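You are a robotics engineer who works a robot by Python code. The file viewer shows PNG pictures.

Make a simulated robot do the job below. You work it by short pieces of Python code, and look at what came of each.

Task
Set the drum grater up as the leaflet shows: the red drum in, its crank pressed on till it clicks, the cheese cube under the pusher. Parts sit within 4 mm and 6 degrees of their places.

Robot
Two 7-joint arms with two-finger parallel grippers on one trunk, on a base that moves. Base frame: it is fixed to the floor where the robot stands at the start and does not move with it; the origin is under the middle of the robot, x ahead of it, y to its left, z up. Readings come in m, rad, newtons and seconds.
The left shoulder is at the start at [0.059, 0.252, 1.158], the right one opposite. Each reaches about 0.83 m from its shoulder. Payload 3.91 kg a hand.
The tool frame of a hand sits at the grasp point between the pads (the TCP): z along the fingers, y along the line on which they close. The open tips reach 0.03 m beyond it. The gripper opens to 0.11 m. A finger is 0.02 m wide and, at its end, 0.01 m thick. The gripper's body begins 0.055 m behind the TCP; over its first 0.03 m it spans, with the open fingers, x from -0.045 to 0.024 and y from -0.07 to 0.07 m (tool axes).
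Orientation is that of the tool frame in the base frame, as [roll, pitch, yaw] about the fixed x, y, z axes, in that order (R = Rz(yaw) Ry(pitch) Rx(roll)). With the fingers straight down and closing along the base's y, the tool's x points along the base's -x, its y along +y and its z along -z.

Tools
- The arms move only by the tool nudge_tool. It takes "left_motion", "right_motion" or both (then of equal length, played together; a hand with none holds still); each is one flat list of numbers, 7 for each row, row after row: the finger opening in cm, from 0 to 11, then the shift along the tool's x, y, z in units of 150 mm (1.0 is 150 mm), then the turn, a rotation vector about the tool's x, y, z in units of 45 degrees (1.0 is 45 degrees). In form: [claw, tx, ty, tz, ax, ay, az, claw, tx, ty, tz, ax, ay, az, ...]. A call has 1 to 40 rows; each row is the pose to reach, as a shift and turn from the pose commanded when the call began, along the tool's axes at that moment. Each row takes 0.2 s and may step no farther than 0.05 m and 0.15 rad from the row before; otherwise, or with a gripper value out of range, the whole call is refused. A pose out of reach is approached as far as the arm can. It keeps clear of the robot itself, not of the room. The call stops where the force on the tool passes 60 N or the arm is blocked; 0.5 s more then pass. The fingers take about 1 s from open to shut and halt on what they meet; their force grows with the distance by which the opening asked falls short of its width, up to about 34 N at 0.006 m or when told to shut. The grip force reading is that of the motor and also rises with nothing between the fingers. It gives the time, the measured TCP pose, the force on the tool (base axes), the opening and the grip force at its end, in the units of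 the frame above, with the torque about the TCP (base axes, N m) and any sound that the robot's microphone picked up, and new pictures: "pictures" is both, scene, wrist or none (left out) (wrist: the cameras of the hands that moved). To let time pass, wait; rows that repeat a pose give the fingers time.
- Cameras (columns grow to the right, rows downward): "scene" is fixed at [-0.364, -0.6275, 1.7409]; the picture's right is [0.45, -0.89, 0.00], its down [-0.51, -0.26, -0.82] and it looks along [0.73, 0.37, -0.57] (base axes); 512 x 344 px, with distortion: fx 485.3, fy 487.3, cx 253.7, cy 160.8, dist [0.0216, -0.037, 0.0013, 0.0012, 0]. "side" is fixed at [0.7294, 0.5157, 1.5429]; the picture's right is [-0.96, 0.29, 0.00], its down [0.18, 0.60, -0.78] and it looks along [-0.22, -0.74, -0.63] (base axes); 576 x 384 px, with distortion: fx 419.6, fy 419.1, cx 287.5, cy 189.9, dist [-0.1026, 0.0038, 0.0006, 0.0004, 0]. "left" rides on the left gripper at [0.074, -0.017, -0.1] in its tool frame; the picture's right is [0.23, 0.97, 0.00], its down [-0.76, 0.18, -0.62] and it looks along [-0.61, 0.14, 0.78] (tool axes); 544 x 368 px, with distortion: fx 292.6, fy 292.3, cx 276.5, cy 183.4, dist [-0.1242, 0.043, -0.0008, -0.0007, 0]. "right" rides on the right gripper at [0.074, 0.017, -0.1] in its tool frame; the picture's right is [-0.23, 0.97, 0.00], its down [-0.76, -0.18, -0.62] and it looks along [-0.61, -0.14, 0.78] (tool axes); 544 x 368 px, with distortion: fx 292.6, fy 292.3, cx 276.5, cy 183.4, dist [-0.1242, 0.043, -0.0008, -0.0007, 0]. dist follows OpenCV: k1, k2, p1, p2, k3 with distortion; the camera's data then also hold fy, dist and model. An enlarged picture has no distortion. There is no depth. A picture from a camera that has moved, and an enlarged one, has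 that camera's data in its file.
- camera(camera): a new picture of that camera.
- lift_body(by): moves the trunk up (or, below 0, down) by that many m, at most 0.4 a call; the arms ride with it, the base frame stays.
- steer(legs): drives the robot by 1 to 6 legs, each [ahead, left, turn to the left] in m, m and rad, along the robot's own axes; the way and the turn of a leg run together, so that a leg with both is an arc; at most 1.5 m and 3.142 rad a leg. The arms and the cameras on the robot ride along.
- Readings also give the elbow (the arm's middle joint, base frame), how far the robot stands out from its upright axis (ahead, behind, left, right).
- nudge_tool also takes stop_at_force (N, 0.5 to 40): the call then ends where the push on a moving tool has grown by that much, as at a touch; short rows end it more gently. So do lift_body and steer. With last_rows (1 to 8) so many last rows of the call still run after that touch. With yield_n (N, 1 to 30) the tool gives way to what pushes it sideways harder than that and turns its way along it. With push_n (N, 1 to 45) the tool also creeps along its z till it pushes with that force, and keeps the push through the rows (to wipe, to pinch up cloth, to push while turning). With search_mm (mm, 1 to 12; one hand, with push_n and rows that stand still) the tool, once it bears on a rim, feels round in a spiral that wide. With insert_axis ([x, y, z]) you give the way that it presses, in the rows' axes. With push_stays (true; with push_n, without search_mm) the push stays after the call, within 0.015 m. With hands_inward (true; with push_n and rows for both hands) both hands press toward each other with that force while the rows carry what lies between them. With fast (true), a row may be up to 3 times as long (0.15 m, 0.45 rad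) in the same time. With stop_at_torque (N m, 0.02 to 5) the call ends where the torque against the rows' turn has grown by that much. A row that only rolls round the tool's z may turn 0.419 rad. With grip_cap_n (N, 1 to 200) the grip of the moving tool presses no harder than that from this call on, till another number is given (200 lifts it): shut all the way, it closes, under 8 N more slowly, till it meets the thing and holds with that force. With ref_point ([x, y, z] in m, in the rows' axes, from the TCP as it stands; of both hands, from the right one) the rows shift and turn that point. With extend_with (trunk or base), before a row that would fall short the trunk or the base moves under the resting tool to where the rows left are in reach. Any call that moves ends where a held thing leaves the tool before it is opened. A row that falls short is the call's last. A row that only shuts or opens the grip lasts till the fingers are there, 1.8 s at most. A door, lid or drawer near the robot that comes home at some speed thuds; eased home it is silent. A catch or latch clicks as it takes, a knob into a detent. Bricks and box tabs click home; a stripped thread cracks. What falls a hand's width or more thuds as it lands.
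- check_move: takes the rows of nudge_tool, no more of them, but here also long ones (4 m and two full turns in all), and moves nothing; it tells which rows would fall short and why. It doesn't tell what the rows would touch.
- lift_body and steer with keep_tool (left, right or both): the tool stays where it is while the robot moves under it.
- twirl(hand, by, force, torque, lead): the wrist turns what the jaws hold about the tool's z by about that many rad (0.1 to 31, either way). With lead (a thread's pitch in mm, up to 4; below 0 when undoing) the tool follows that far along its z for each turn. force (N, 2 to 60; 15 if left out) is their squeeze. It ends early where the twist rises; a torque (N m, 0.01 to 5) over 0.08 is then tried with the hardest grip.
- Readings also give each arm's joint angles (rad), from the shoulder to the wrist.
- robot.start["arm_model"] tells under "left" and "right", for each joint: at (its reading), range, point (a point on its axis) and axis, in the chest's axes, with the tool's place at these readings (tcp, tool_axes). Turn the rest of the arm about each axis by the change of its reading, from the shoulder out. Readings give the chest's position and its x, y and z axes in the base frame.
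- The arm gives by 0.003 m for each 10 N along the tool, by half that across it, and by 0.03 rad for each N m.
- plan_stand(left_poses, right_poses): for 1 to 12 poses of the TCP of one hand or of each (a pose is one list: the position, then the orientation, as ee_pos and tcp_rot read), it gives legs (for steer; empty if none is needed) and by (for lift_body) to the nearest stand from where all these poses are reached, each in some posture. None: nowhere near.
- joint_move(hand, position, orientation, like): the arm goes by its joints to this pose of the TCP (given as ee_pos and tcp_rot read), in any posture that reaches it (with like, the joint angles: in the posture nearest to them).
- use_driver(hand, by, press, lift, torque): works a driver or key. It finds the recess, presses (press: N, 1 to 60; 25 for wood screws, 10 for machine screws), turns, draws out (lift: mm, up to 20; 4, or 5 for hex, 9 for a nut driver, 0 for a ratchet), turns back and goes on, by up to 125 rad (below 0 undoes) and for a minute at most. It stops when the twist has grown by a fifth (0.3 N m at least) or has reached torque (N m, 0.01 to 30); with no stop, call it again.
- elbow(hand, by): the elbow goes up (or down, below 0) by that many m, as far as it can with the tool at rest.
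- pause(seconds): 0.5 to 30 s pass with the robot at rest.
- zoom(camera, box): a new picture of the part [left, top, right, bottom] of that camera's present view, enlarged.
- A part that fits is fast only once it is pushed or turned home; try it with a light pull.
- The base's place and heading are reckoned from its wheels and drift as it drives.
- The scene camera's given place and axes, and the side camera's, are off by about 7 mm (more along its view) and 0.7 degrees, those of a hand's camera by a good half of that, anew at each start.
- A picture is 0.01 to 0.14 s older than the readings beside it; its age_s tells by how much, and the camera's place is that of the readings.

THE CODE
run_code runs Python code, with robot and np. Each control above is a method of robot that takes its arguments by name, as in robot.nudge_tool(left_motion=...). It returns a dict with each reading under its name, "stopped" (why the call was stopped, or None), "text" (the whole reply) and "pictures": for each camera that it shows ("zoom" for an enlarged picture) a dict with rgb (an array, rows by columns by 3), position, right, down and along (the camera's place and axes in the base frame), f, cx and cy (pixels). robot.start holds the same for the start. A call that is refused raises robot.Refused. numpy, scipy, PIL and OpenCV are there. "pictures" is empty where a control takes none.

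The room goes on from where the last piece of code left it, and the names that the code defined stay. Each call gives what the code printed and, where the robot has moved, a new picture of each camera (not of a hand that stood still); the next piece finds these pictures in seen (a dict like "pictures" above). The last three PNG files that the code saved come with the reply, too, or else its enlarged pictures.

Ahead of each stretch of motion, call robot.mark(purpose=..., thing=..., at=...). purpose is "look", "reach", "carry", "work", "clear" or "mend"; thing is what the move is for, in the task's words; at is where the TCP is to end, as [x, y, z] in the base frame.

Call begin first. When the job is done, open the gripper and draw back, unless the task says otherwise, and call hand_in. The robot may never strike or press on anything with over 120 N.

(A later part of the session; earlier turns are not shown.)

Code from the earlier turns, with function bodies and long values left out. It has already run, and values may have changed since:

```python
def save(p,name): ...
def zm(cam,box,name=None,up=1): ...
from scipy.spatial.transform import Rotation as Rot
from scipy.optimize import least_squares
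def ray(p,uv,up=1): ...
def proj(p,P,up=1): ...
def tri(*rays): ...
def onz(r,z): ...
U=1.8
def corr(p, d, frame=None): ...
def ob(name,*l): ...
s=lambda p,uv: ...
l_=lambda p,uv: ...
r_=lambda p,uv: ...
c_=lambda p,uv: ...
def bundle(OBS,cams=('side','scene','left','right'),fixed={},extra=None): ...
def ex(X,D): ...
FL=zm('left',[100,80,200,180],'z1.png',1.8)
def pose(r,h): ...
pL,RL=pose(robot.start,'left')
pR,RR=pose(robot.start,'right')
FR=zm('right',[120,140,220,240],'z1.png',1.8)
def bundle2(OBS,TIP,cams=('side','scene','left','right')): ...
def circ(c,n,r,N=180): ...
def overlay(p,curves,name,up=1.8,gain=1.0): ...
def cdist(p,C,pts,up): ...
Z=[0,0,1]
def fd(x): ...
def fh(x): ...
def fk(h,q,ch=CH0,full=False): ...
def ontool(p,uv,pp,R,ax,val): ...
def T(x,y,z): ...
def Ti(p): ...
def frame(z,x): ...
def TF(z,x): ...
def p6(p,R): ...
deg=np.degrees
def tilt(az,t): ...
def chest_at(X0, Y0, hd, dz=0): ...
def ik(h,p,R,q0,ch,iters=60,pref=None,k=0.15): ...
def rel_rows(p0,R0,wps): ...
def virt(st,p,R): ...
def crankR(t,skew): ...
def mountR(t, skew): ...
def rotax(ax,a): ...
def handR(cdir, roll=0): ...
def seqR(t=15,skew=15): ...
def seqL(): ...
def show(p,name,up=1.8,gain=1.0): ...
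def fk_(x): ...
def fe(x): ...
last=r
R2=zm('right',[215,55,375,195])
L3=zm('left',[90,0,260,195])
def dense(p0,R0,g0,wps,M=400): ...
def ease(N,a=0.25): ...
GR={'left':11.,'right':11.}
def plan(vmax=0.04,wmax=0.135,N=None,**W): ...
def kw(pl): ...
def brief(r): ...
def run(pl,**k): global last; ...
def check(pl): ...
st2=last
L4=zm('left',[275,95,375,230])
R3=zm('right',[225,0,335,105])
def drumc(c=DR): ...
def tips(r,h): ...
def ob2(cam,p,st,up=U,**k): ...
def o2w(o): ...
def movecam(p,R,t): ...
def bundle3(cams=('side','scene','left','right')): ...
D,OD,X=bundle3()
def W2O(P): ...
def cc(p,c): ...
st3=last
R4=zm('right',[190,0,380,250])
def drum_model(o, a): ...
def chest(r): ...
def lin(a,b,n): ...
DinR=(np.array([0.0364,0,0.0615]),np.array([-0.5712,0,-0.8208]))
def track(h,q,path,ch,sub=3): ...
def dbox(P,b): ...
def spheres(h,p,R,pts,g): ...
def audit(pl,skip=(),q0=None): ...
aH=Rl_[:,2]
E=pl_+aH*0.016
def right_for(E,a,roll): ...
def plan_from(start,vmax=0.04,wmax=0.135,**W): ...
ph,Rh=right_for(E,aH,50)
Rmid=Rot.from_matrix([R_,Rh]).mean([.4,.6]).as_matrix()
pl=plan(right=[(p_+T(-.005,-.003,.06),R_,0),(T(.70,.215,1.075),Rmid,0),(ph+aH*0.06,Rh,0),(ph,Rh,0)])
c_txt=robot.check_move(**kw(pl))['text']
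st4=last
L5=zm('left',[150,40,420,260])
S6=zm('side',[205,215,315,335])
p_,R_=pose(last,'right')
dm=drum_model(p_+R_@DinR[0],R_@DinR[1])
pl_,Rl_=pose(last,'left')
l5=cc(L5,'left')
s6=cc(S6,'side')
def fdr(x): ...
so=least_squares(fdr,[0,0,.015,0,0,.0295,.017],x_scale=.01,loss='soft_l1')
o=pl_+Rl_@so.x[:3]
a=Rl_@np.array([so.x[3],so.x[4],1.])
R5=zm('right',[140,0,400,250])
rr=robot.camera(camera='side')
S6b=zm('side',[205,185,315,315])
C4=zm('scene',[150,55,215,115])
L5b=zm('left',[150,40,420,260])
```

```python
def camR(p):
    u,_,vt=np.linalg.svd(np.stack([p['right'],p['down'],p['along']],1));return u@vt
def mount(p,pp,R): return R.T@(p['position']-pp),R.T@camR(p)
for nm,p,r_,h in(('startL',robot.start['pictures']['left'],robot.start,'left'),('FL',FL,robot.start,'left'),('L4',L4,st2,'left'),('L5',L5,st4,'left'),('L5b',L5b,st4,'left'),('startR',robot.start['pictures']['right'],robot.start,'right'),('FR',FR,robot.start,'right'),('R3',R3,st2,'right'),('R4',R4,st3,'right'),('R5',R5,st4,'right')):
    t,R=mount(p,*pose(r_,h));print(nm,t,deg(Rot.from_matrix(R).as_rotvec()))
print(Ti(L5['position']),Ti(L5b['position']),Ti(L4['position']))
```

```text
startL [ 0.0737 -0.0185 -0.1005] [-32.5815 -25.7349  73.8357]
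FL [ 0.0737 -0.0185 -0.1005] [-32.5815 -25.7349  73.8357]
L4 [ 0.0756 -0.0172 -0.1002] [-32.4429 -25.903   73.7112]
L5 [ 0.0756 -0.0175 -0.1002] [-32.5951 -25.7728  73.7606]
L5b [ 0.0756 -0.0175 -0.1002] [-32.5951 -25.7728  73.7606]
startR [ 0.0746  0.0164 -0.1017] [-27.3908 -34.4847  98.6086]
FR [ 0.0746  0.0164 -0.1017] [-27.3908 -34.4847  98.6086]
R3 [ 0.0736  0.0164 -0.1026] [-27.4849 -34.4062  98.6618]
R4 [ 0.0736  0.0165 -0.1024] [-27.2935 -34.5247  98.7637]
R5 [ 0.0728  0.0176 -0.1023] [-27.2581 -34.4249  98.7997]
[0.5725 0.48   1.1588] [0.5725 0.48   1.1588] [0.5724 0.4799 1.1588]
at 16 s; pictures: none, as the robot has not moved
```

```python
st1={'left_ee_pos':[0.5643,0.1702,1.2218],'left_tcp_rot':[-3.138,-0.001,2.991],'right_ee_pos':[0.3844,-0.095,1.199],'right_tcp_rot':[3.141,0.001,2.991]}
for h,l in(('left',[(FL,robot.start),(L3,st1),(L4,st2),(L5,st4)]),('right',[(FR,robot.start),(R2,st1),(R3,st2),(R4,st3),(R5,st4)])):
    A=[];b=[]
    for p,r_ in l:
        pp,R=pose(r_,h);t,Rm=mount(p,pp,R);A.append(np.c_[np.eye(3),R.T]);b.append(t);print(h,t,deg(Rot.from_matrix(Rm).as_rotvec()))
    A=np.vstack(A);b=np.concatenate(b);x=np.linalg.lstsq(A,b,rcond=1e-3)[0];print(h,'m',x[:3],'d',x[3:],'res',np.round((A@x-b)*1000,2))
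for r_ in(robot.start,st2,st3,st4):
    for h in('left','right'):
        P,R=fk(h,r_[h+'_joint angles'],chest(r_));pp,RR_=pose(r_,h);print(h,'fk-read (tool axes)',np.round(RR_.T@(P-pp)*1000,1),np.round(deg(Rot.from_matrix(RR_.T@R).as_rotvec()),2))
```

```text
left [ 0.0737 -0.0185 -0.1005] [-32.5815 -25.7349  73.8357]
left [ 0.0735 -0.0186 -0.101 ] [-32.6882 -25.7416  73.8169]
left [ 0.0756 -0.0172 -0.1002] [-32.4429 -25.903   73.7112]
left [ 0.0756 -0.0175 -0.1002] [-32.5951 -25.7728  73.7606]
left m [ 0.0744 -0.0175 -0.1004] d [ 0.0002 -0.0005  0.0008] res [ 0.39  0.45 -0.67  0.54  0.53 -0.18 -0.47 -0.64  0.44 -0.47 -0.34  0.41]
right [ 0.0746  0.0164 -0.1017] [-27.3908 -34.4847  98.6086]
right [ 0.0738  0.0181 -0.1008] [-27.4056 -34.6815  98.8037]
right [ 0.0736  0.0164 -0.1026] [-27.4849 -34.4062  98.6618]
right [ 0.0736  0.0165 -0.1024] [-27.2935 -34.5247  98.7637]
right [ 0.0728  0.0176 -0.1023] [-27.2581 -34.4249  98.7997]
right m [ 0.0729  0.018  -0.1008] d [-0.0012 -0.0012  0.0007] res [-0.5   0.3   0.21  0.08 -1.49 -0.69  0.15  0.62  0.41  0.08  0.55  0.3   0.19  0.01 -0.23]
left fk-read (tool axes) [ 0.8 -0.2 -0.2] [-0.02 -0.04 -0.05]
right fk-read (tool axes) [ 0.3 -0.4 -0.3] [ 0.04 -0.01 -0.1 ]
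left fk-read (tool axes) [ 0.7  0.3 -0.8] [ 0.1 -0.  -0.1]
right fk-read (tool axes) [-0.6  0.  -1.3] [-0.02  0.1   0.02]
left fk-read (tool axes) [ 0.7  0.5 -0.4] [-0.12  0.03 -0.11]
right fk-read (tool axes) [-0.1  1.2 -1. ] [0.04 0.04 0.07]
left fk-read (tool axes) [ 1.5 -0.6  0.4] [-0.2   0.    0.07]
right fk-read (tool axes) [-0.2  0.5 -0.6] [0.18 0.07 0.15]
at 16 s; pictures: none, as the robot has not moved
```

```python
MT={'left':mount(corr(FL,D['left']),pL,RL),'right':mount(corr(FR,D['right']),pR,RR)}
def tc(p,h,pp=np.zeros(3),R=np.eye(3)):
    q=dict(p);q['position']=pp+R@MT[h][0];q['right'],q['down'],q['along']=(R@MT[h][1]).T;return q
l5t=tc(L5,'left')
def fdr(x):
    o=x[:3];a=np.array([x[3],x[4],1.]);a/=np.linalg.norm(a);rc,hc=.0295,x[5];r=[]
    r+=cdist(l5t,circ(o,a,rc),[(280,345),(300,262),(350,215),(410,193),(470,189),(540,203),(600,245),(636,310),(641,360),(610,430),(540,482),(460,494),(380,477),(315,425)],U)
    r+=cdist(l5t,circ(o+a*hc,a,rc),[(380,163),(430,146),(480,143),(530,152),(580,182)],U)
    r+=cdist(l5t,circ(o+a*.0778,a,.0255),[(440,62),(470,58),(510,68)],U)
    return r+[x[3]/.01,x[4]/.01]
so=least_squares(fdr,[0,0,.015,0,0,.017],x_scale=.01,loss='soft_l1');print(so.x,np.round(so.fun,1))
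def tipsT(op): return [np.array([[sx*.0095,sy*(op/2+.0004),.03]]) for sx in(1,-1) for sy in(1,-1)]
a=np.array([so.x[3],so.x[4],1.]);overlay(l5t,drum_model(so.x[:3],a)+tipsT(.0832),'z1.png',gain=1.2)
```

```text
[-0.0004 -0.0007  0.0127  0.0146  0.0195  0.0177] [ 1.7 -1.9 -1.8  0.2  1.1 -1.   0.6  2.3  0.6  0.1 -2.6 -0.6 -0.4  3.6  2.1  1.4 -0.  -3.1 -3.  -0.6 -1.   0.9  1.5  2. ]
at 16 s; pictures: z1.png
```

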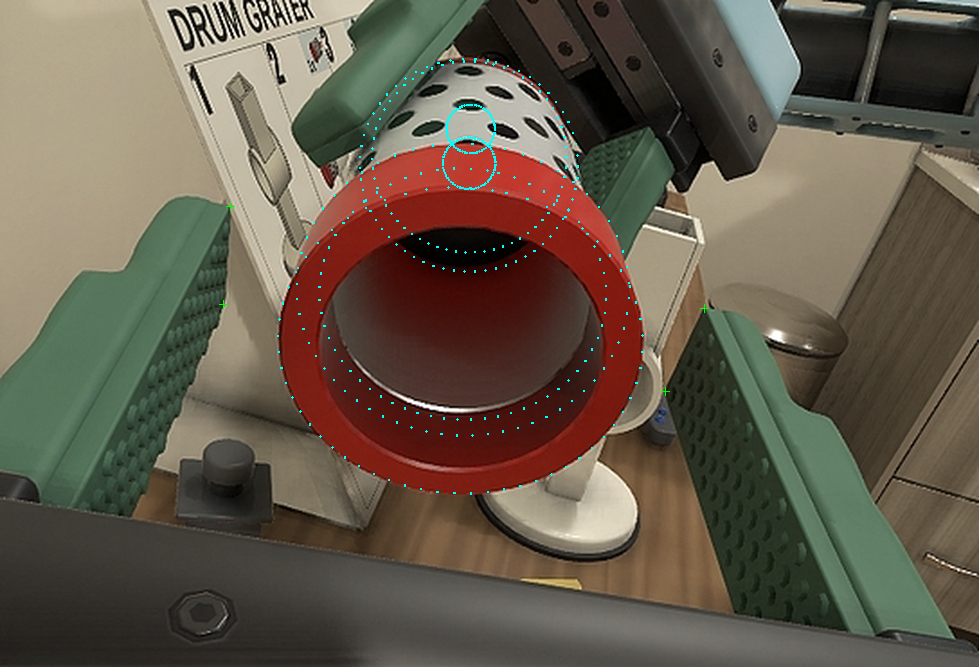

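```python
pl_,Rl_=pose(last,'left');pg=pl_-Rl_[:,2]*0.0035
robot.mark(purpose='reach',thing='red drum',at=[float(v) for v in pg])
r=run({'left':[(pg,Rl_,7.0),(pg,Rl_,0)]})
```

```text
stopped: None clock 17.4
left T [0.5752 0.3739 1.0916] z [ 0.1947 -0.9761  0.0966] x [-0.0178  0.095   0.9953] F(T) [ 0.8 -1.1 -0.5] tq [ 0.    0.   -0.04] open 0.0569 grip 34.0 
   q [1.656, 1.049, -1.36, 1.735, -0.007, 0.885, -1.73] elbow [0.259 0.679 1.1  ]
right T [0.5896 0.2876 1.1071] z [ 0.2115  0.8345 -0.5088] x [-0.6395  0.5118  0.5737] F(T) [-1.5  1.5 -0.5] tq [-0.03  0.01  0.06] open 0.0514 grip 34.1 
   q [1.792, 0.391, -1.187, 1.902, -1.99, 0.929, -0.48] elbow [ 0.535 -0.164  1.104]
["left joints allow a turn about the tool's z of: [2.094, -5.236]"]
at 17 s; pictures: scene, left, side
```

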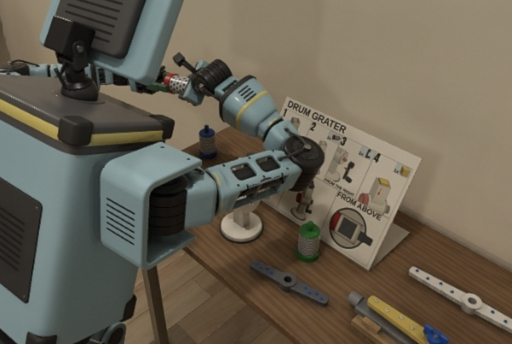

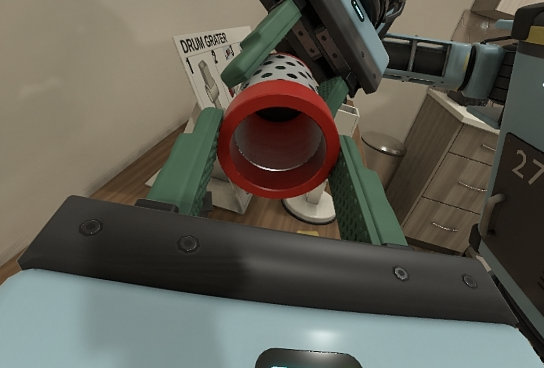

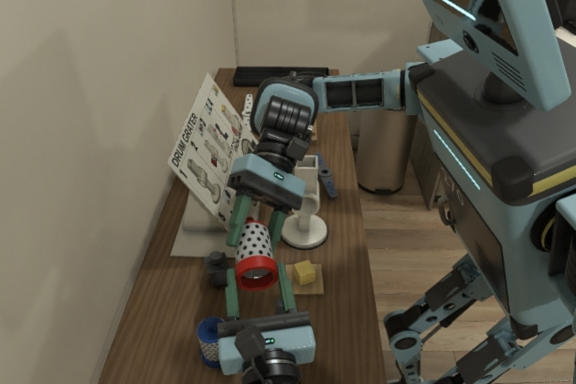

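```python
HELD={'left':[((0,0,z),r,'drum') for z,r in((.03,.034),(.06,.03),(.085,.03),(.115,.012))],'right':[]}
_sph=spheres
def spheres(h,p,R,pts,g): return _sph(h,p,R,pts,g)+[(p+R@np.array(v),r,n) for v,r,n in HELD[h]]
pl_,Rl_=pose(last,'left');p_,R_=pose(last,'right');aH=Rl_[:,2]
Rc=crankR(15,15);zc=Ti(Rc[:,2])
HUB=np.array([.5065,.2768,.8238])
Gc=HUB+[0,0,.0148]-zc*.021
Ri=TF([0,-1,0],[0,0,1])
Rw=Rot.from_matrix([Rl_,Ri]).mean().as_matrix()
GR['right']=7.2
Lw=[(pl_-aH*.11,Rl_,0),(T(.545,.56,1.03),Rw,0)]
Rw_=[(p_+aH*.025,R_,7.2),(T(.535,.262,1.045),Rot.from_matrix([R_,Rc]).mean([.3,.7]).as_matrix(),6.2),(T(*(Gc-zc*.085)),Rc,5.5)]
pr=plan(right=Rw_)['right'];GR['right']=0
ll=plan(left=Lw,vmax=.032)['left']
print(len(pr),len(ll))
def join(a,b,da=0,db=0,a0=None,b0=None):
    a=[a0]*da+list(a);b=[b0]*db+list(b);n=max(len(a),len(b));return a+[a[-1]]*(n-len(a)),b+[b[-1]]*(n-len(b))
a_,b_=join(ll,pr,1,2,(pl_,Rl_,0),(p_,R_,7.2))
pl={'left':a_,'right':b_}
audit(pl);audit({k:v[5:] for k,v in pl.items()});check(pl)
```

```text
18 9
left {} margin 0.42 j6 end elbow [0.233 0.689 1.095] [ 1.59  1.12 -1.38  1.2  -0.05  1.58 -1.81]
right {'chute': (0.057, 'fore', 0)} margin 0.25 j2 end elbow [0.517 0.018 1.167] [ 2.04 -0.15 -1.7   1.6  -1.71  1.63 -0.7 ]
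between arms (-0.001, 'drum', 'finger', 0)
left {} margin 0.42 j6 end elbow [0.233 0.689 1.095] [ 1.59  1.12 -1.38  1.2  -0.05  1.58 -1.81]
right {'chute': (0.069, 'fore', 0)} margin 0.25 j2 end elbow [0.517 0.018 1.167] [ 2.04 -0.15 -1.7   1.6  -1.71  1.63 -0.7 ]
between arms (0.081, 'drum', 'finger', 0)
20 rows: every row is in reach
at 17 s; pictures: scene, side
```

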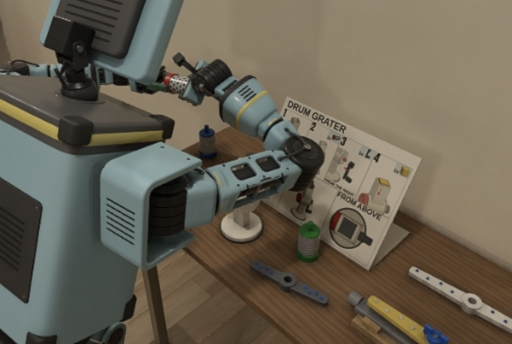

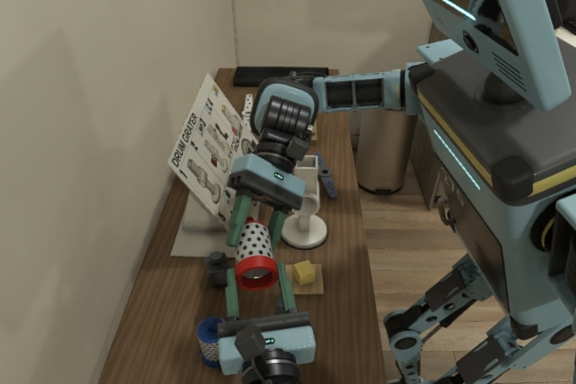

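```python
robot.mark(purpose='clear',thing='red drum',at=[float(v) for v in p_])
r=run({'right':[(p_,R_,7.2)]})
assert last['right_opening']>0.066
pl_,Rl_=pose(last,'left');p_,R_=pose(last,'right')
pr=plan(right=Rw_)['right'];ll=plan(left=[(pl_-aH*.11,Rl_,0),(T(.545,.535,1.03),Rw,0)],vmax=.03)['left']
a_,b_=join(ll,pr,0,1,None,(p_,R_,7.2));pl={'left':a_,'right':b_}
robot.mark(purpose='reach',thing='crank',at=[float(v) for v in T(*Gc)])
r=run(pl);st5=last
R6=zm('right',[150,0,400,200]);L6=zm('left',[190,40,370,220]);S7=zm('side',[250,270,350,350])
hubm=[circ(T(*HUB)+[0,0,z],Z,.0137) for z in(0,.0195)]
overlay(tc(R6,'right',*pose(last,'right')),hubm+[W2O(X['knob'])[None]],'z1.png',gain=1.4)
overlay(tc(L6,'left'),drum_model(np.array([0,0,.0162]),np.array([0,0,1.]))+tipsT(last['left_opening']),'z2.png',gain=1.2)
```

```text
stopped: None clock 18.0
left T [0.575  0.3739 1.0913] z [ 0.1958 -0.9763  0.0926] x [-0.0167  0.0912  0.9957] F(T) [-1.2  0.1 -0.5] tq [ 0.06 -0.04  0.01] open 0.0569 grip 33.9 
   q [1.658, 1.051, -1.361, 1.735, -0.007, 0.885, -1.73] elbow [0.259 0.679 1.1  ]
right T [0.5898 0.2874 1.1072] z [ 0.2115  0.8345 -0.5088] x [-0.6395  0.5118  0.5737] F(T) [ 0.5  0.8 -0.1] tq [-0.01 -0.01 -0.02] open 0.0725 grip 0.1 
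   q [1.792, 0.391, -1.187, 1.902, -1.99, 0.929, -0.482] elbow [ 0.535 -0.164  1.104]
["right joints allow a turn about the tool's z of: [4.014, -4.014]"]
stopped: None clock 22.4
left T [0.545  0.5351 1.0307] z [ 0.0984 -0.994   0.0472] x [-0.0118  0.0463  0.9989] F(T) [-1.1 -0.1 -0.7] tq [0.03 0.01 0.  ] open 0.0569 grip 33.6 
   q [1.606, 1.133, -1.405, 1.293, -0.04, 1.497, -1.817] elbow [0.23  0.689 1.099]
right T [0.4828 0.2871 0.9399] z [ 0.2276 -0.1236 -0.9659] x [-0.8477  0.463  -0.259 ] F(T) [-0.2 -0.1  0. ] tq [ 0.02 -0.   -0.02] open 0.0549 grip 0.0 
   q [2.028, -0.145, -1.691, 1.616, -1.723, 1.646, -0.705] elbow [0.518 0.016 1.158]
["left joints allow a turn about the tool's z of: [1.222, -5.061]", "right joints allow a turn about the tool's z of: [3.84, -2.269]"]
at 22 s; pictures: scene, right, left, side, z1.png, z2.png
```

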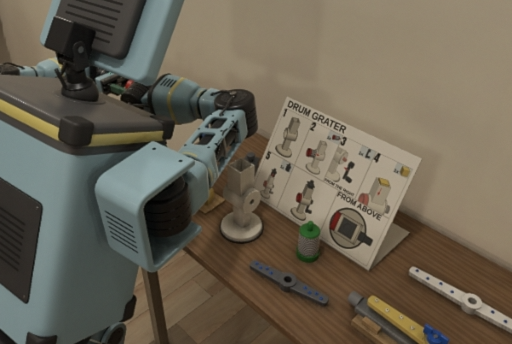

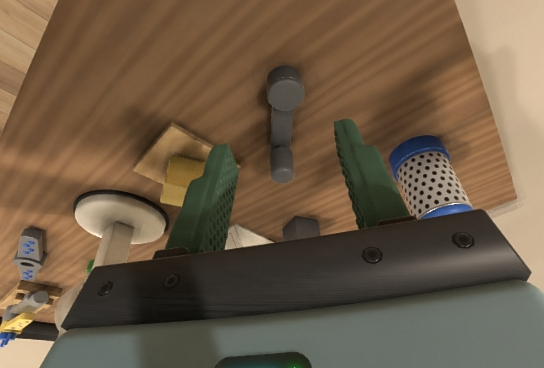

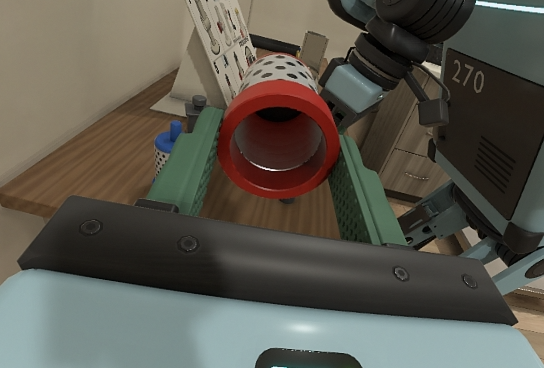

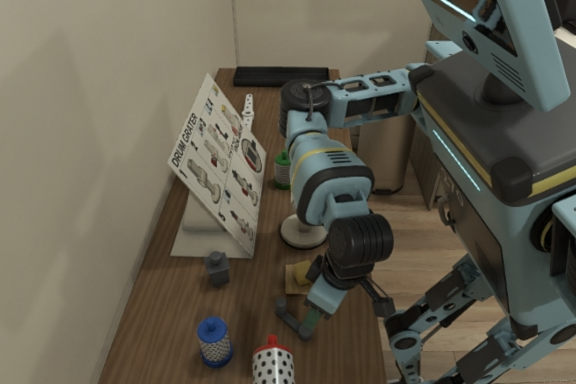

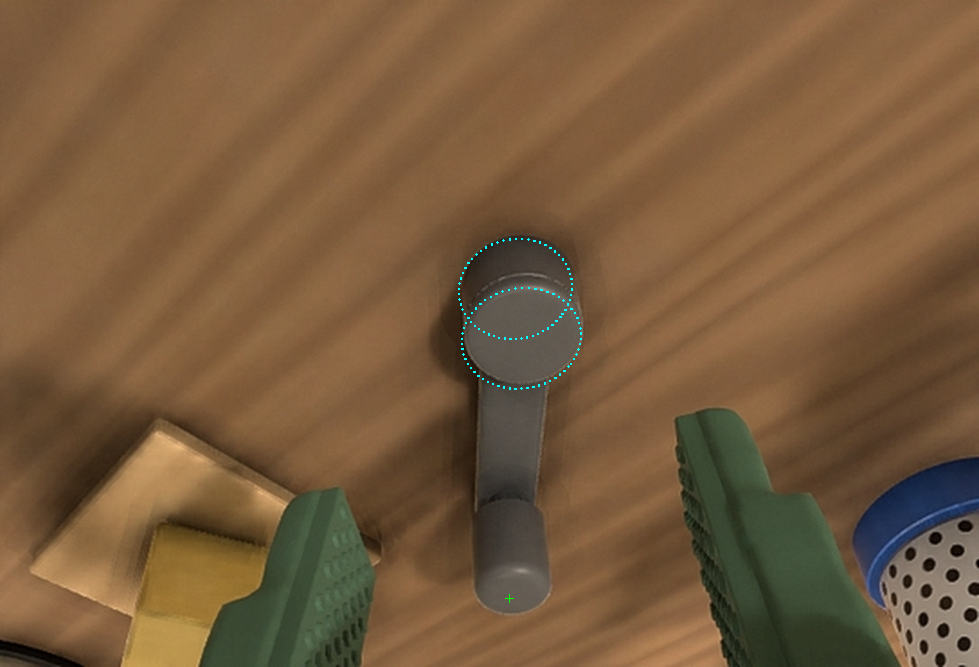

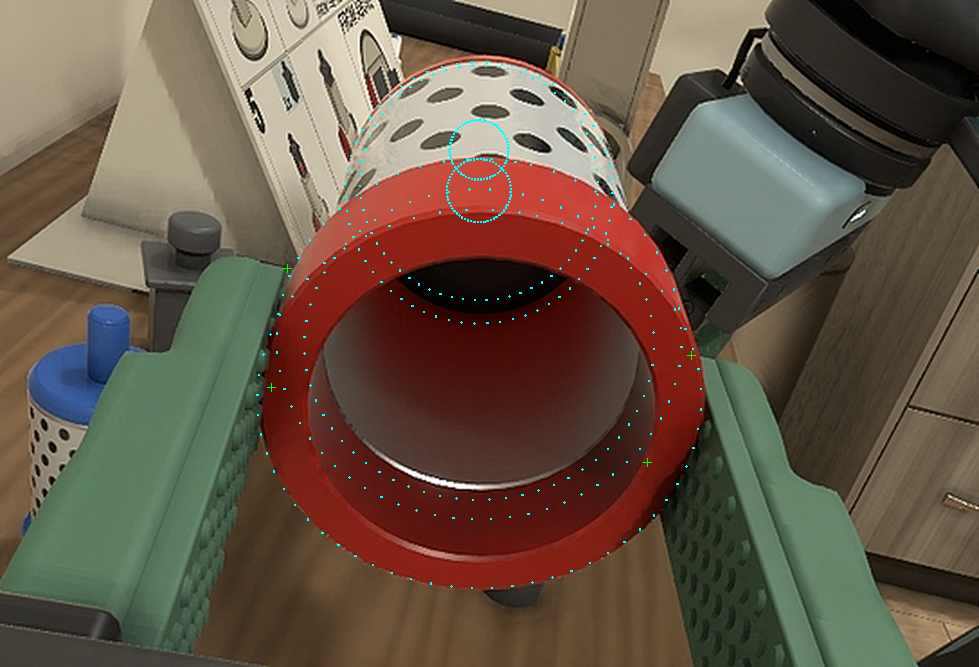

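```python
pl=plan(vmax=0.022,right=[(T(*Gc),Rc,4.6)])
e=audit(pl)
o=fk('right',e['right'],chest(last),True);print(Ti(o[2][3]),Ti(o[3][3]),Ti(o[2][5]))
o=fk('right',last['right_joint angles'],chest(last),True);print(Ti(o[2][3]),Ti(o[3][3]),chest(last)[0])
C5=zm('scene',[180,70,280,200]);ec=o[2][3];ea=o[3][3]
overlay(cc(C5,'scene'),[circ(ec+ea*s,ea,.045) for s in(-.04,.04)],'z1.png',gain=1.5)
S8=zm('side',[265,60,395,230]);overlay(cc(S8,'side'),[circ(ec+ea*s,ea,.045) for s in(-.04,.04)],'z2.png',gain=1.5)
```

```text
right {'chute': (0.02, 'fore', 4), 'table': (0.004, 'finger', 4)} margin 0.26 j2 end elbow [0.517 0.007 1.109] [ 1.88 -0.12 -1.79  1.54 -1.87  1.55 -0.75]
[0.5168 0.0075 1.109 ] [0.0574 0.2298 0.9715] [0.4587 0.3032 1.0424]
[0.5171 0.0154 1.1606] [-0.0606  0.1099  0.9921] [0.1823 0.0741 1.1649]
at 22 s; pictures: z1.png, z2.png
```

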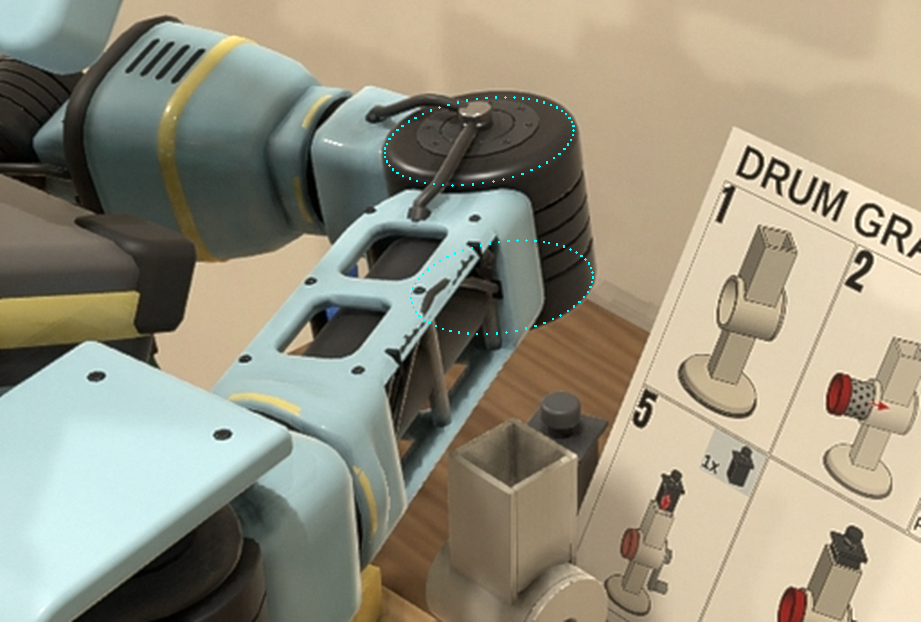

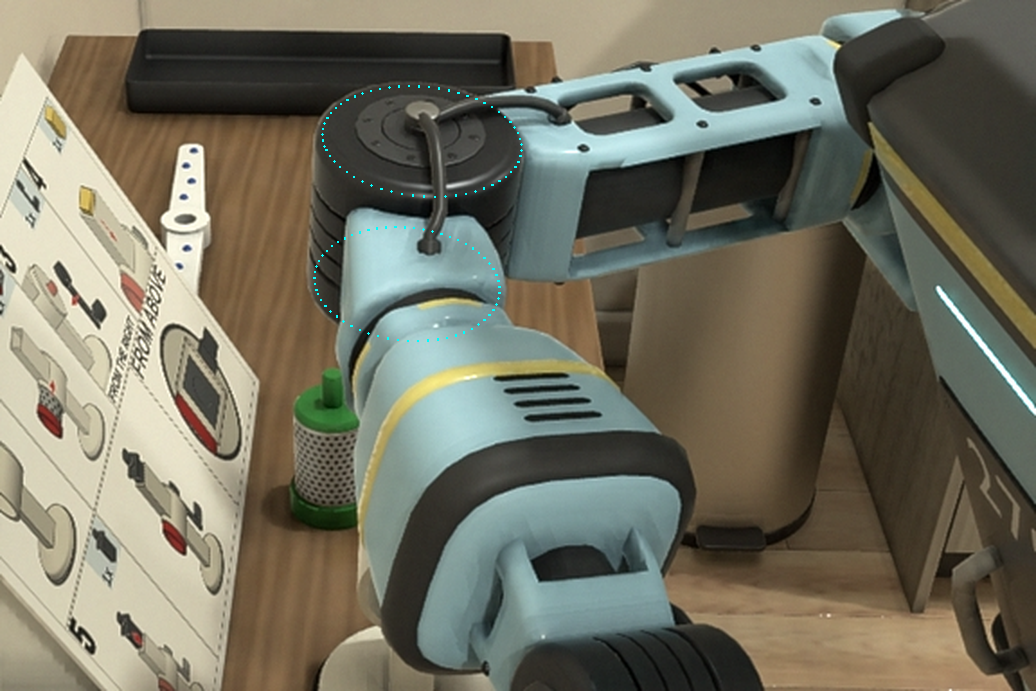

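```python
robot.mark(purpose='reach',thing='crank',at=[float(v) for v in T(*Gc)])
pl=plan(vmax=0.02,right=[(T(*Gc),Rc,4.6)]);pl['right']+=[(T(*Gc),Rc,0)]
r=run(pl);st6=last
R7=zm('right',[205,80,365,260]);S9=zm('side',[260,285,340,350])
overlay(tc(R7,'right',*pose(last,'right')),hubm+[W2O(X['knob'])[None]]+tips(last,'right'),'z1.png',gain=1.5)
overlay(cc(S9,'side'),hubm+tips(last,'right'),'z2.png',gain=1.5)
```

```text
stopped: None clock 24.5
left T [0.5449 0.5351 1.0307] z [ 0.0984 -0.994   0.0472] x [-0.0118  0.0463  0.9989] F(T) [-0.2 -0.6 -0.7] tq [ 0.03 -0.04  0.02] open 0.0569 grip 33.8 
   q [1.606, 1.133, -1.405, 1.293, -0.04, 1.497, -1.817] elbow [0.23  0.692 1.095]
right T [0.5008 0.2811 0.8605] z [ 0.2238 -0.1304 -0.9659] x [-0.8449  0.4681 -0.259 ] F(T) [ 0.3 -0.4 -0.3] tq [-0.02  0.02 -0.01] open 0.0265 grip 33.8 
   q [1.908, -0.141, -1.819, 1.531, -1.836, 1.529, -0.744] elbow [0.518 0.013 1.118]
["right joints allow a turn about the tool's z of: [4.014, -2.269]"]
at 25 s; pictures: scene, right, side, z1.png, z2.png
```

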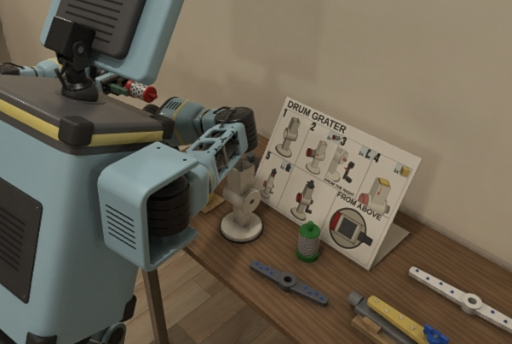

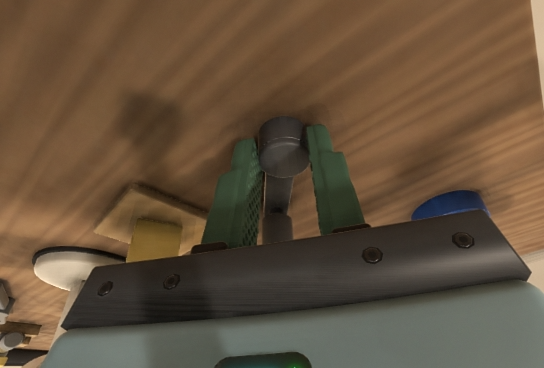

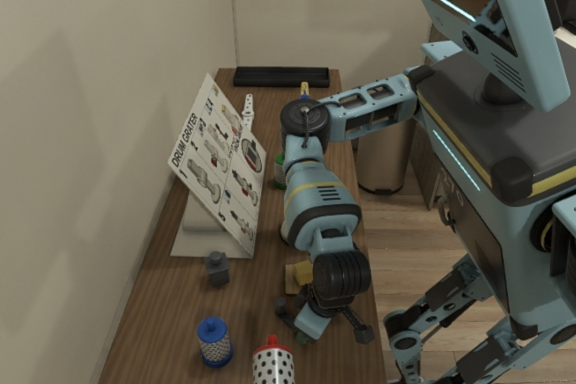

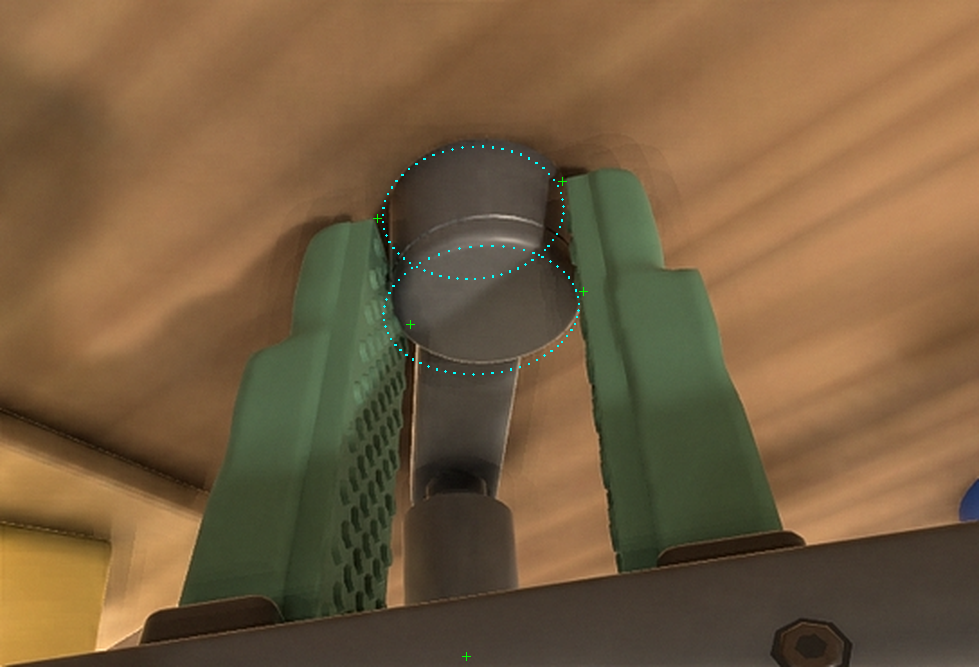

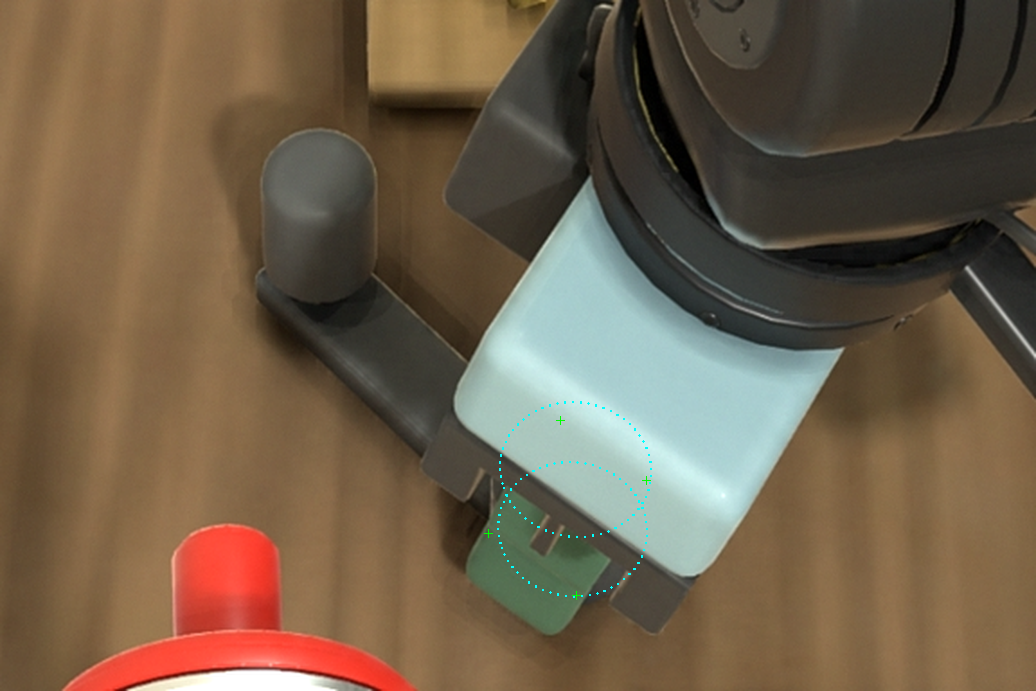

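```python
p_,R_=pose(last,'right');r7=tc(R7,'right');dn=R_.T@np.array([0,0,-1.]);print('ins axis',dn,'model',R_.T@(T(*HUB)-p_))
def fhb(x):
    o=x[:3];rr=x[3];r=[]
    r+=cdist(r7,circ(o,dn,rr),[(405,172),(440,146),(480,138),(520,143),(552,165)],U)
    r+=cdist(r7,circ(o-dn*.0153,dn,rr),[(415,245),(450,222),(490,215),(530,219),(560,238)],U)
    r+=cdist(r7,circ(o-dn*.0188,dn,rr-.0003),[(400,315),(430,347),(480,362),(530,354),(570,325),(580,300)],U)
    return r+[(rr-.0136)/.0002,((p_+R_@o)[2]-.8238)/.0005]
so=least_squares(fhb,np.r_[R_.T@(T(*HUB)-p_),.0136],x_scale=.01,loss='soft_l1');print(so.x,np.round(so.fun,1))
kd=R_.T@T(*tilt(-44.1,90))
KinR=(so.x[:3].copy(),dn.copy(),kd)   # hub's inner face centre, pressing axis, arm direction
HELD['right']=[(KinR[0]-dn*.01,.018,'hub'),(KinR[0]+kd*.035-dn*.004,.014,'arm'),(KinR[0]+kd*.067-dn*.01,.016,'knob'),(KinR[0]+kd*.067-dn*.032,.015,'knob')]
AX=np.array([.5098,0,.9382])
def right_mount(Y,dx=0,dz=0):
    A=frame(KinR[1],KinR[2]);R=TF([0,1,0],[0,0,-1])@A.T
    return T(AX[0]+dx,Y,AX[2]+dz)-R@KinR[0],R
pm,Rm=right_mount(-.080);print(Ti(pm),Ti(Rm[:,2]),Ti(Rm[:,0]))
def slerp(A,B,t): return A@Rot.from_rotvec(Rot.from_matrix(A.T@B).as_rotvec()*t).as_matrix()
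Rw_=[(p_+[0,0,.05],R_,0),(T(.53,.19,1.07),slerp(R_,Rm,.15),0),(T(.555,.02,1.135),slerp(R_,Rm,.45),0),(T(.535,-.125,1.06),slerp(R_,Rm,.85),0),(pm,Rm,0)]
pr=plan(right=Rw_)['right']
Ri=TF([0,-1,0],[0,0,1])
ll=plan(left=[(T(.515,.30,.955),Ri,0),(T(AX[0],.165,AX[2]),Ri,0)],vmax=.035)['left']
print(len(pr),len(ll))
pl_,Rl_=pose(last,'left')
a_,b_=join(ll,pr,len(pr)-len(ll),0,(pl_,Rl_,0),None);pl={'left':a_,'right':b_}
audit(pl);print();audit({k:v[-12:] for k,v in pl.items()},q0={'right':track('right',last['right_joint angles'],b_[:-12],chest(last))[-1][0]});check(pl)
```

```text
ins axis [0.259  0.0054 0.9659] model [ 0.0027 -0.0008  0.0373]
[0.0043 0.0007 0.0366 0.0133] [-0.8 -1.5 -0.5 -0.5  2.1  2.3 -0.2  0.  -0.8  2.5  2.2  1.7 -2.  -2.6 -0.7  1.3 -1.7  0.4]
[ 0.508  -0.1165  0.9432] [ 0.0621  0.9659 -0.2515] [-0.2518  0.259   0.9325]
27 15
left {'chute': (0.019, 'drum', 26), 'housing': (0.007, 'drum', 26), 'blue': (0.069, 'body', 21), 'cheese': (0.039, 'drum', 26), 'table': (0.059, 'fore', 26)} margin 0.51 j6 end elbow [0.331 0.597 1.01 ] [ 1.46  0.65 -1.54  1.8  -0.2   0.58 -1.92]
right {'chute': (0.03, 'fore', 0), 'housing': (0.025, 'arm', 26), 'green': (0.016, 'prot', 26), 'gshaft': (0.015, 'body', 26), 'cheese': (0.054, 'knob', 2), 'table': (-0.005, 'arm', 0)} margin 0.27 j2 end elbow [ 0.275 -0.444  1.15 ] [ 1.47  1.63 -1.62  2.07 -0.12  0.8  -2.32]
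between arms (0.076, 'drum', 'body', 4)

left {'chute': (0.019, 'drum', 11), 'housing': (0.007, 'drum', 11), 'blue': (0.069, 'body', 6), 'cheese': (0.039, 'drum', 11), 'table': (0.059, 'fore', 11)} margin 0.69 j6 end elbow [0.331 0.597 1.01 ] [ 1.46  0.65 -1.54  1.8  -0.2   0.58 -1.92]
right {'chute': (0.037, 'arm', 2), 'housing': (0.025, 'arm', 11), 'green': (0.016, 'prot', 11), 'gshaft': (0.015, 'body', 11), 'table': (0.031, 'knob', 11)} margin 0.40 j4 end elbow [ 0.275 -0.444  1.15 ] [ 1.47  1.63 -1.62  2.07 -0.12  0.8  -2.32]
between arms (0.11, 'drum', 'hub', 11)
27 rows: every row is in reach
at 25 s; pictures: scene, side
```

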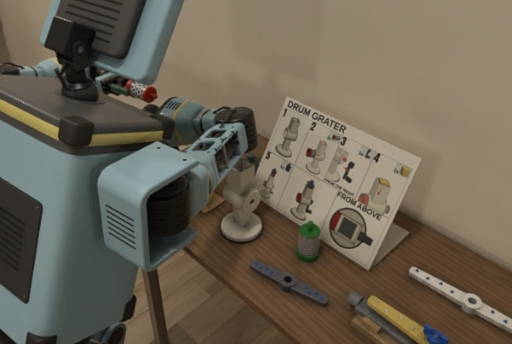

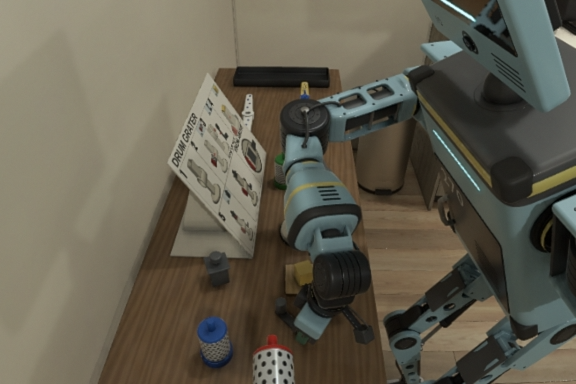

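```python
robot.mark(purpose='carry',thing='crank and red drum',at=[float(v) for v in pm])
r=run(pl);st7=last
L7=zm('left',[215,15,345,135]);S10=zm('side',[275,180,340,290]);R8=zm('right',[200,20,370,200])
pl_,Rl_=pose(last,'left');p_,R_=pose(last,'right')
mo=T(AX[0],.0305,AX[2]);ey=T(0,1,0)
mc=[circ(mo,ey,.0265),circ(mo,ey,.0316)]
dm=drum_model(pl_+Rl_[:,2]*.0162,Rl_[:,2])
overlay(tc(L7,'left',pl_,Rl_),mc+dm[3:5]+[W2O(X[n])[None] for n in('h1','h2','h3','h4')],'z1.png',gain=1.2)
overlay(cc(S10,'side'),mc+dm,'z2.png',gain=1.3)
eo=T(AX[0],-.0445,AX[2]);ko=p_+R_@KinR[0];ka=R_@KinR[1]
overlay(tc(R8,'right',p_,R_),[circ(eo,ey,.0316),circ(eo,ey,.0075),circ(ko,ka,.0134),circ(ko-ka*.0188,ka,.0131)],'z3.png',gain=1.3)
```

```text
stopped: None clock 30.4
left T [0.5104 0.1646 0.9394] z [-0.0012 -1.      0.001 ] x [0.0026 0.001  1.    ] F(T) [ 0.1 -0.4 -0.4] tq [0.06 0.03 0.06] open 0.0569 grip 33.8 
   q [1.452, 0.649, -1.538, 1.803, -0.209, 0.581, -1.913] elbow [0.329 0.594 1.012]
right T [ 0.508  -0.1148  0.9411] z [ 0.0619  0.9652 -0.2543] x [-0.2521  0.2616  0.9317] F(T) [ 0.2  0.1 -0.5] tq [ 0.01 -0.03 -0.01] open 0.0265 grip 34.1 
   q [1.339, 1.625, -1.503, 2.073, -0.113, 0.787, -2.34] elbow [ 0.276 -0.444  1.154]
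["left joints allow a turn about the tool's z of: [1.745, -5.934]", "right joints allow a turn about the tool's z of: [5.411, -0.698]"]
at 30 s; pictures: scene, right, left, side, z1.png, z2.png, z3.png
```

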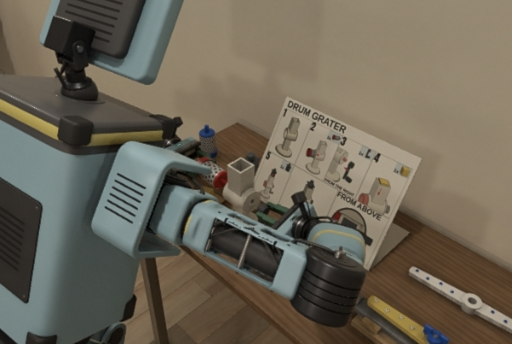

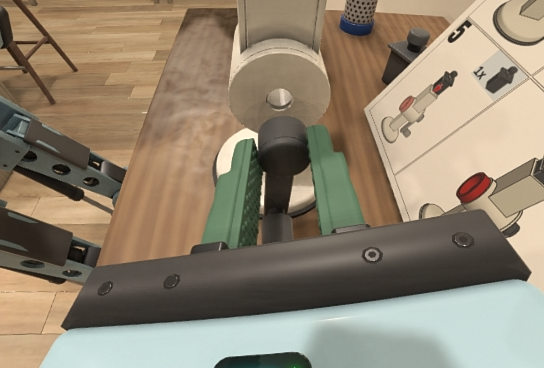

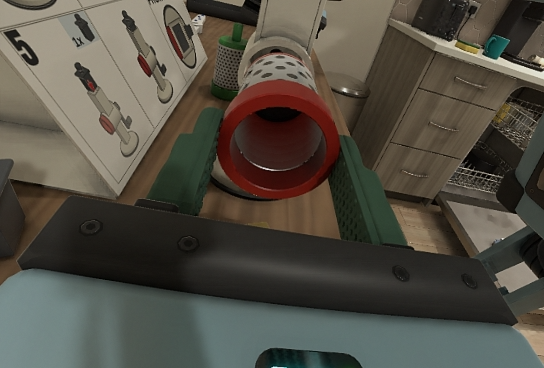

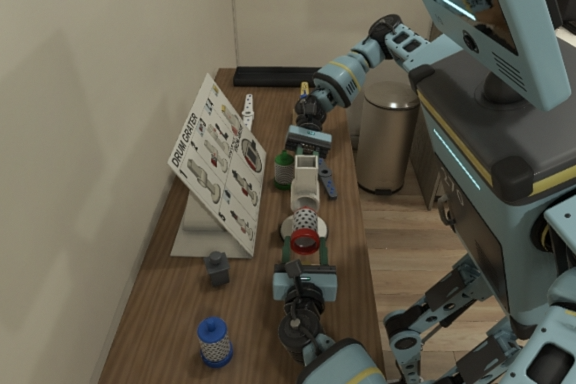

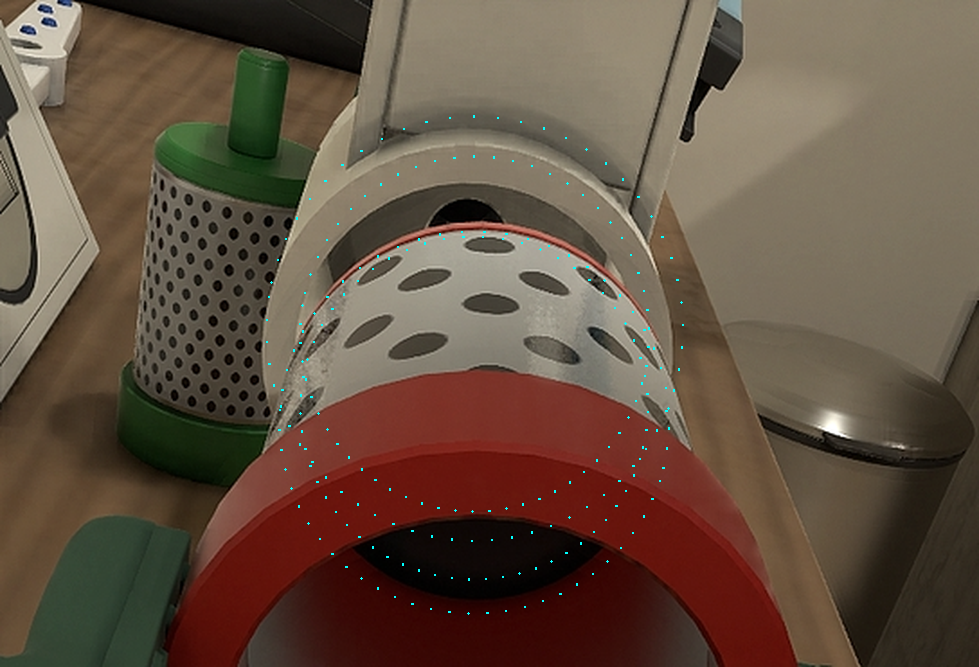

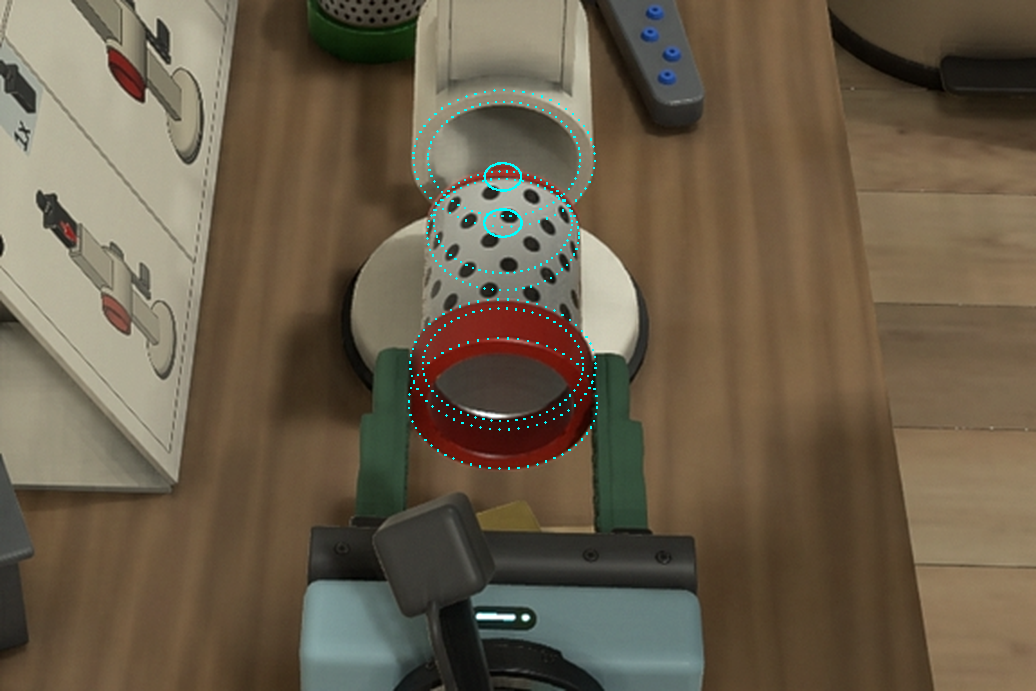

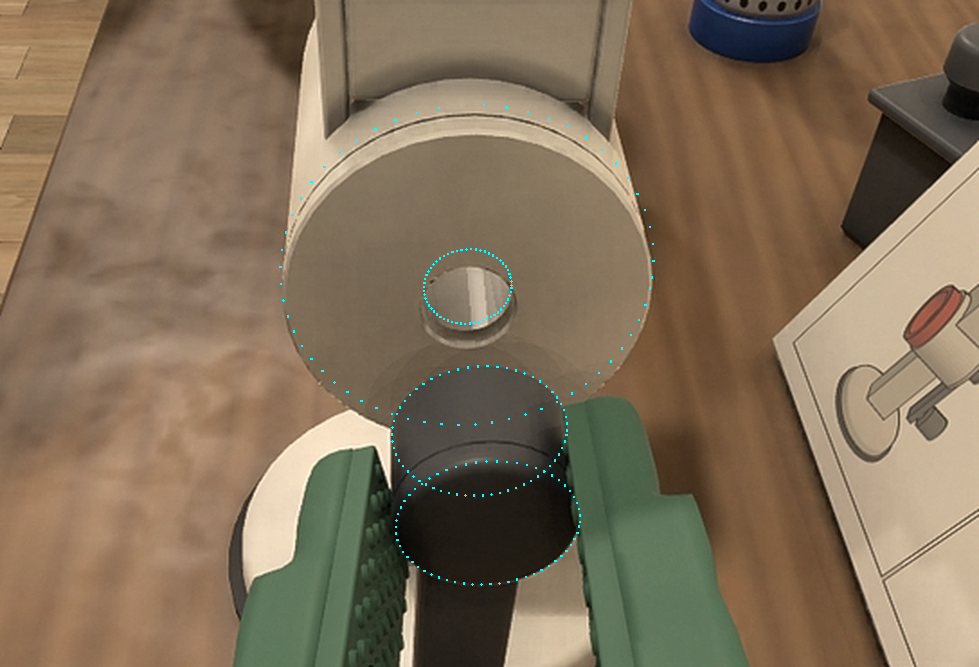

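```python
L8=zm('left',[0,0,400,270]);R9=zm('right',[200,0,480,190])
XO={n:W2O(X[n]) for n in X}
gd=drum_model(np.r_[XO['greentip'][:2],.8238],np.array([0,0,1.]));bd=drum_model(np.r_[XO['bluetip'][:2],.8238],np.array([0,0,1.]))
P_=[XO[n][None] for n in XO if n not in('hub','knob','redtip','redcap')]
overlay(tc(L8,'left',pl_,Rl_),mc+gd[:2]+gd[4:]+P_,'z1.png',gain=1.4)
overlay(tc(R9,'right',p_,R_),[circ(eo,ey,.0316)]+bd[:2]+P_,'z2.png',gain=1.2)
for h,p in(('left',L8),('right',R9)):
    a=cc(p,h);b=tc(p,h,*pose(last,h));P,R=fk(h,last[h+'_joint angles'],chest(last))
    print(h,'cam-read',Ti(a['position']-b['position'])*1000,deg(Ti(Rot.from_matrix(camR(a)@camR(b).T).as_rotvec())),'fk-read',Ti(P-pose(last,h)[0])*1000,deg(Ti(Rot.from_matrix(R@pose(last,h)[1].T).as_rotvec())))
```

```text
left cam-read [-0.7392  0.2157  1.3221] [ 0.096  -0.0769  0.0141] fk-read [-0.7387  0.1981  0.2206] [ 0.0048 -0.0424 -0.1814]
right cam-read [ 2.1372 -0.6984 -0.331 ] [-0.0898  0.1647 -0.0378] fk-read [ 0.0599  0.333  -0.5961] [-0.0311  0.0173 -0.0559]
at 30 s; pictures: z1.png, z2.png
```

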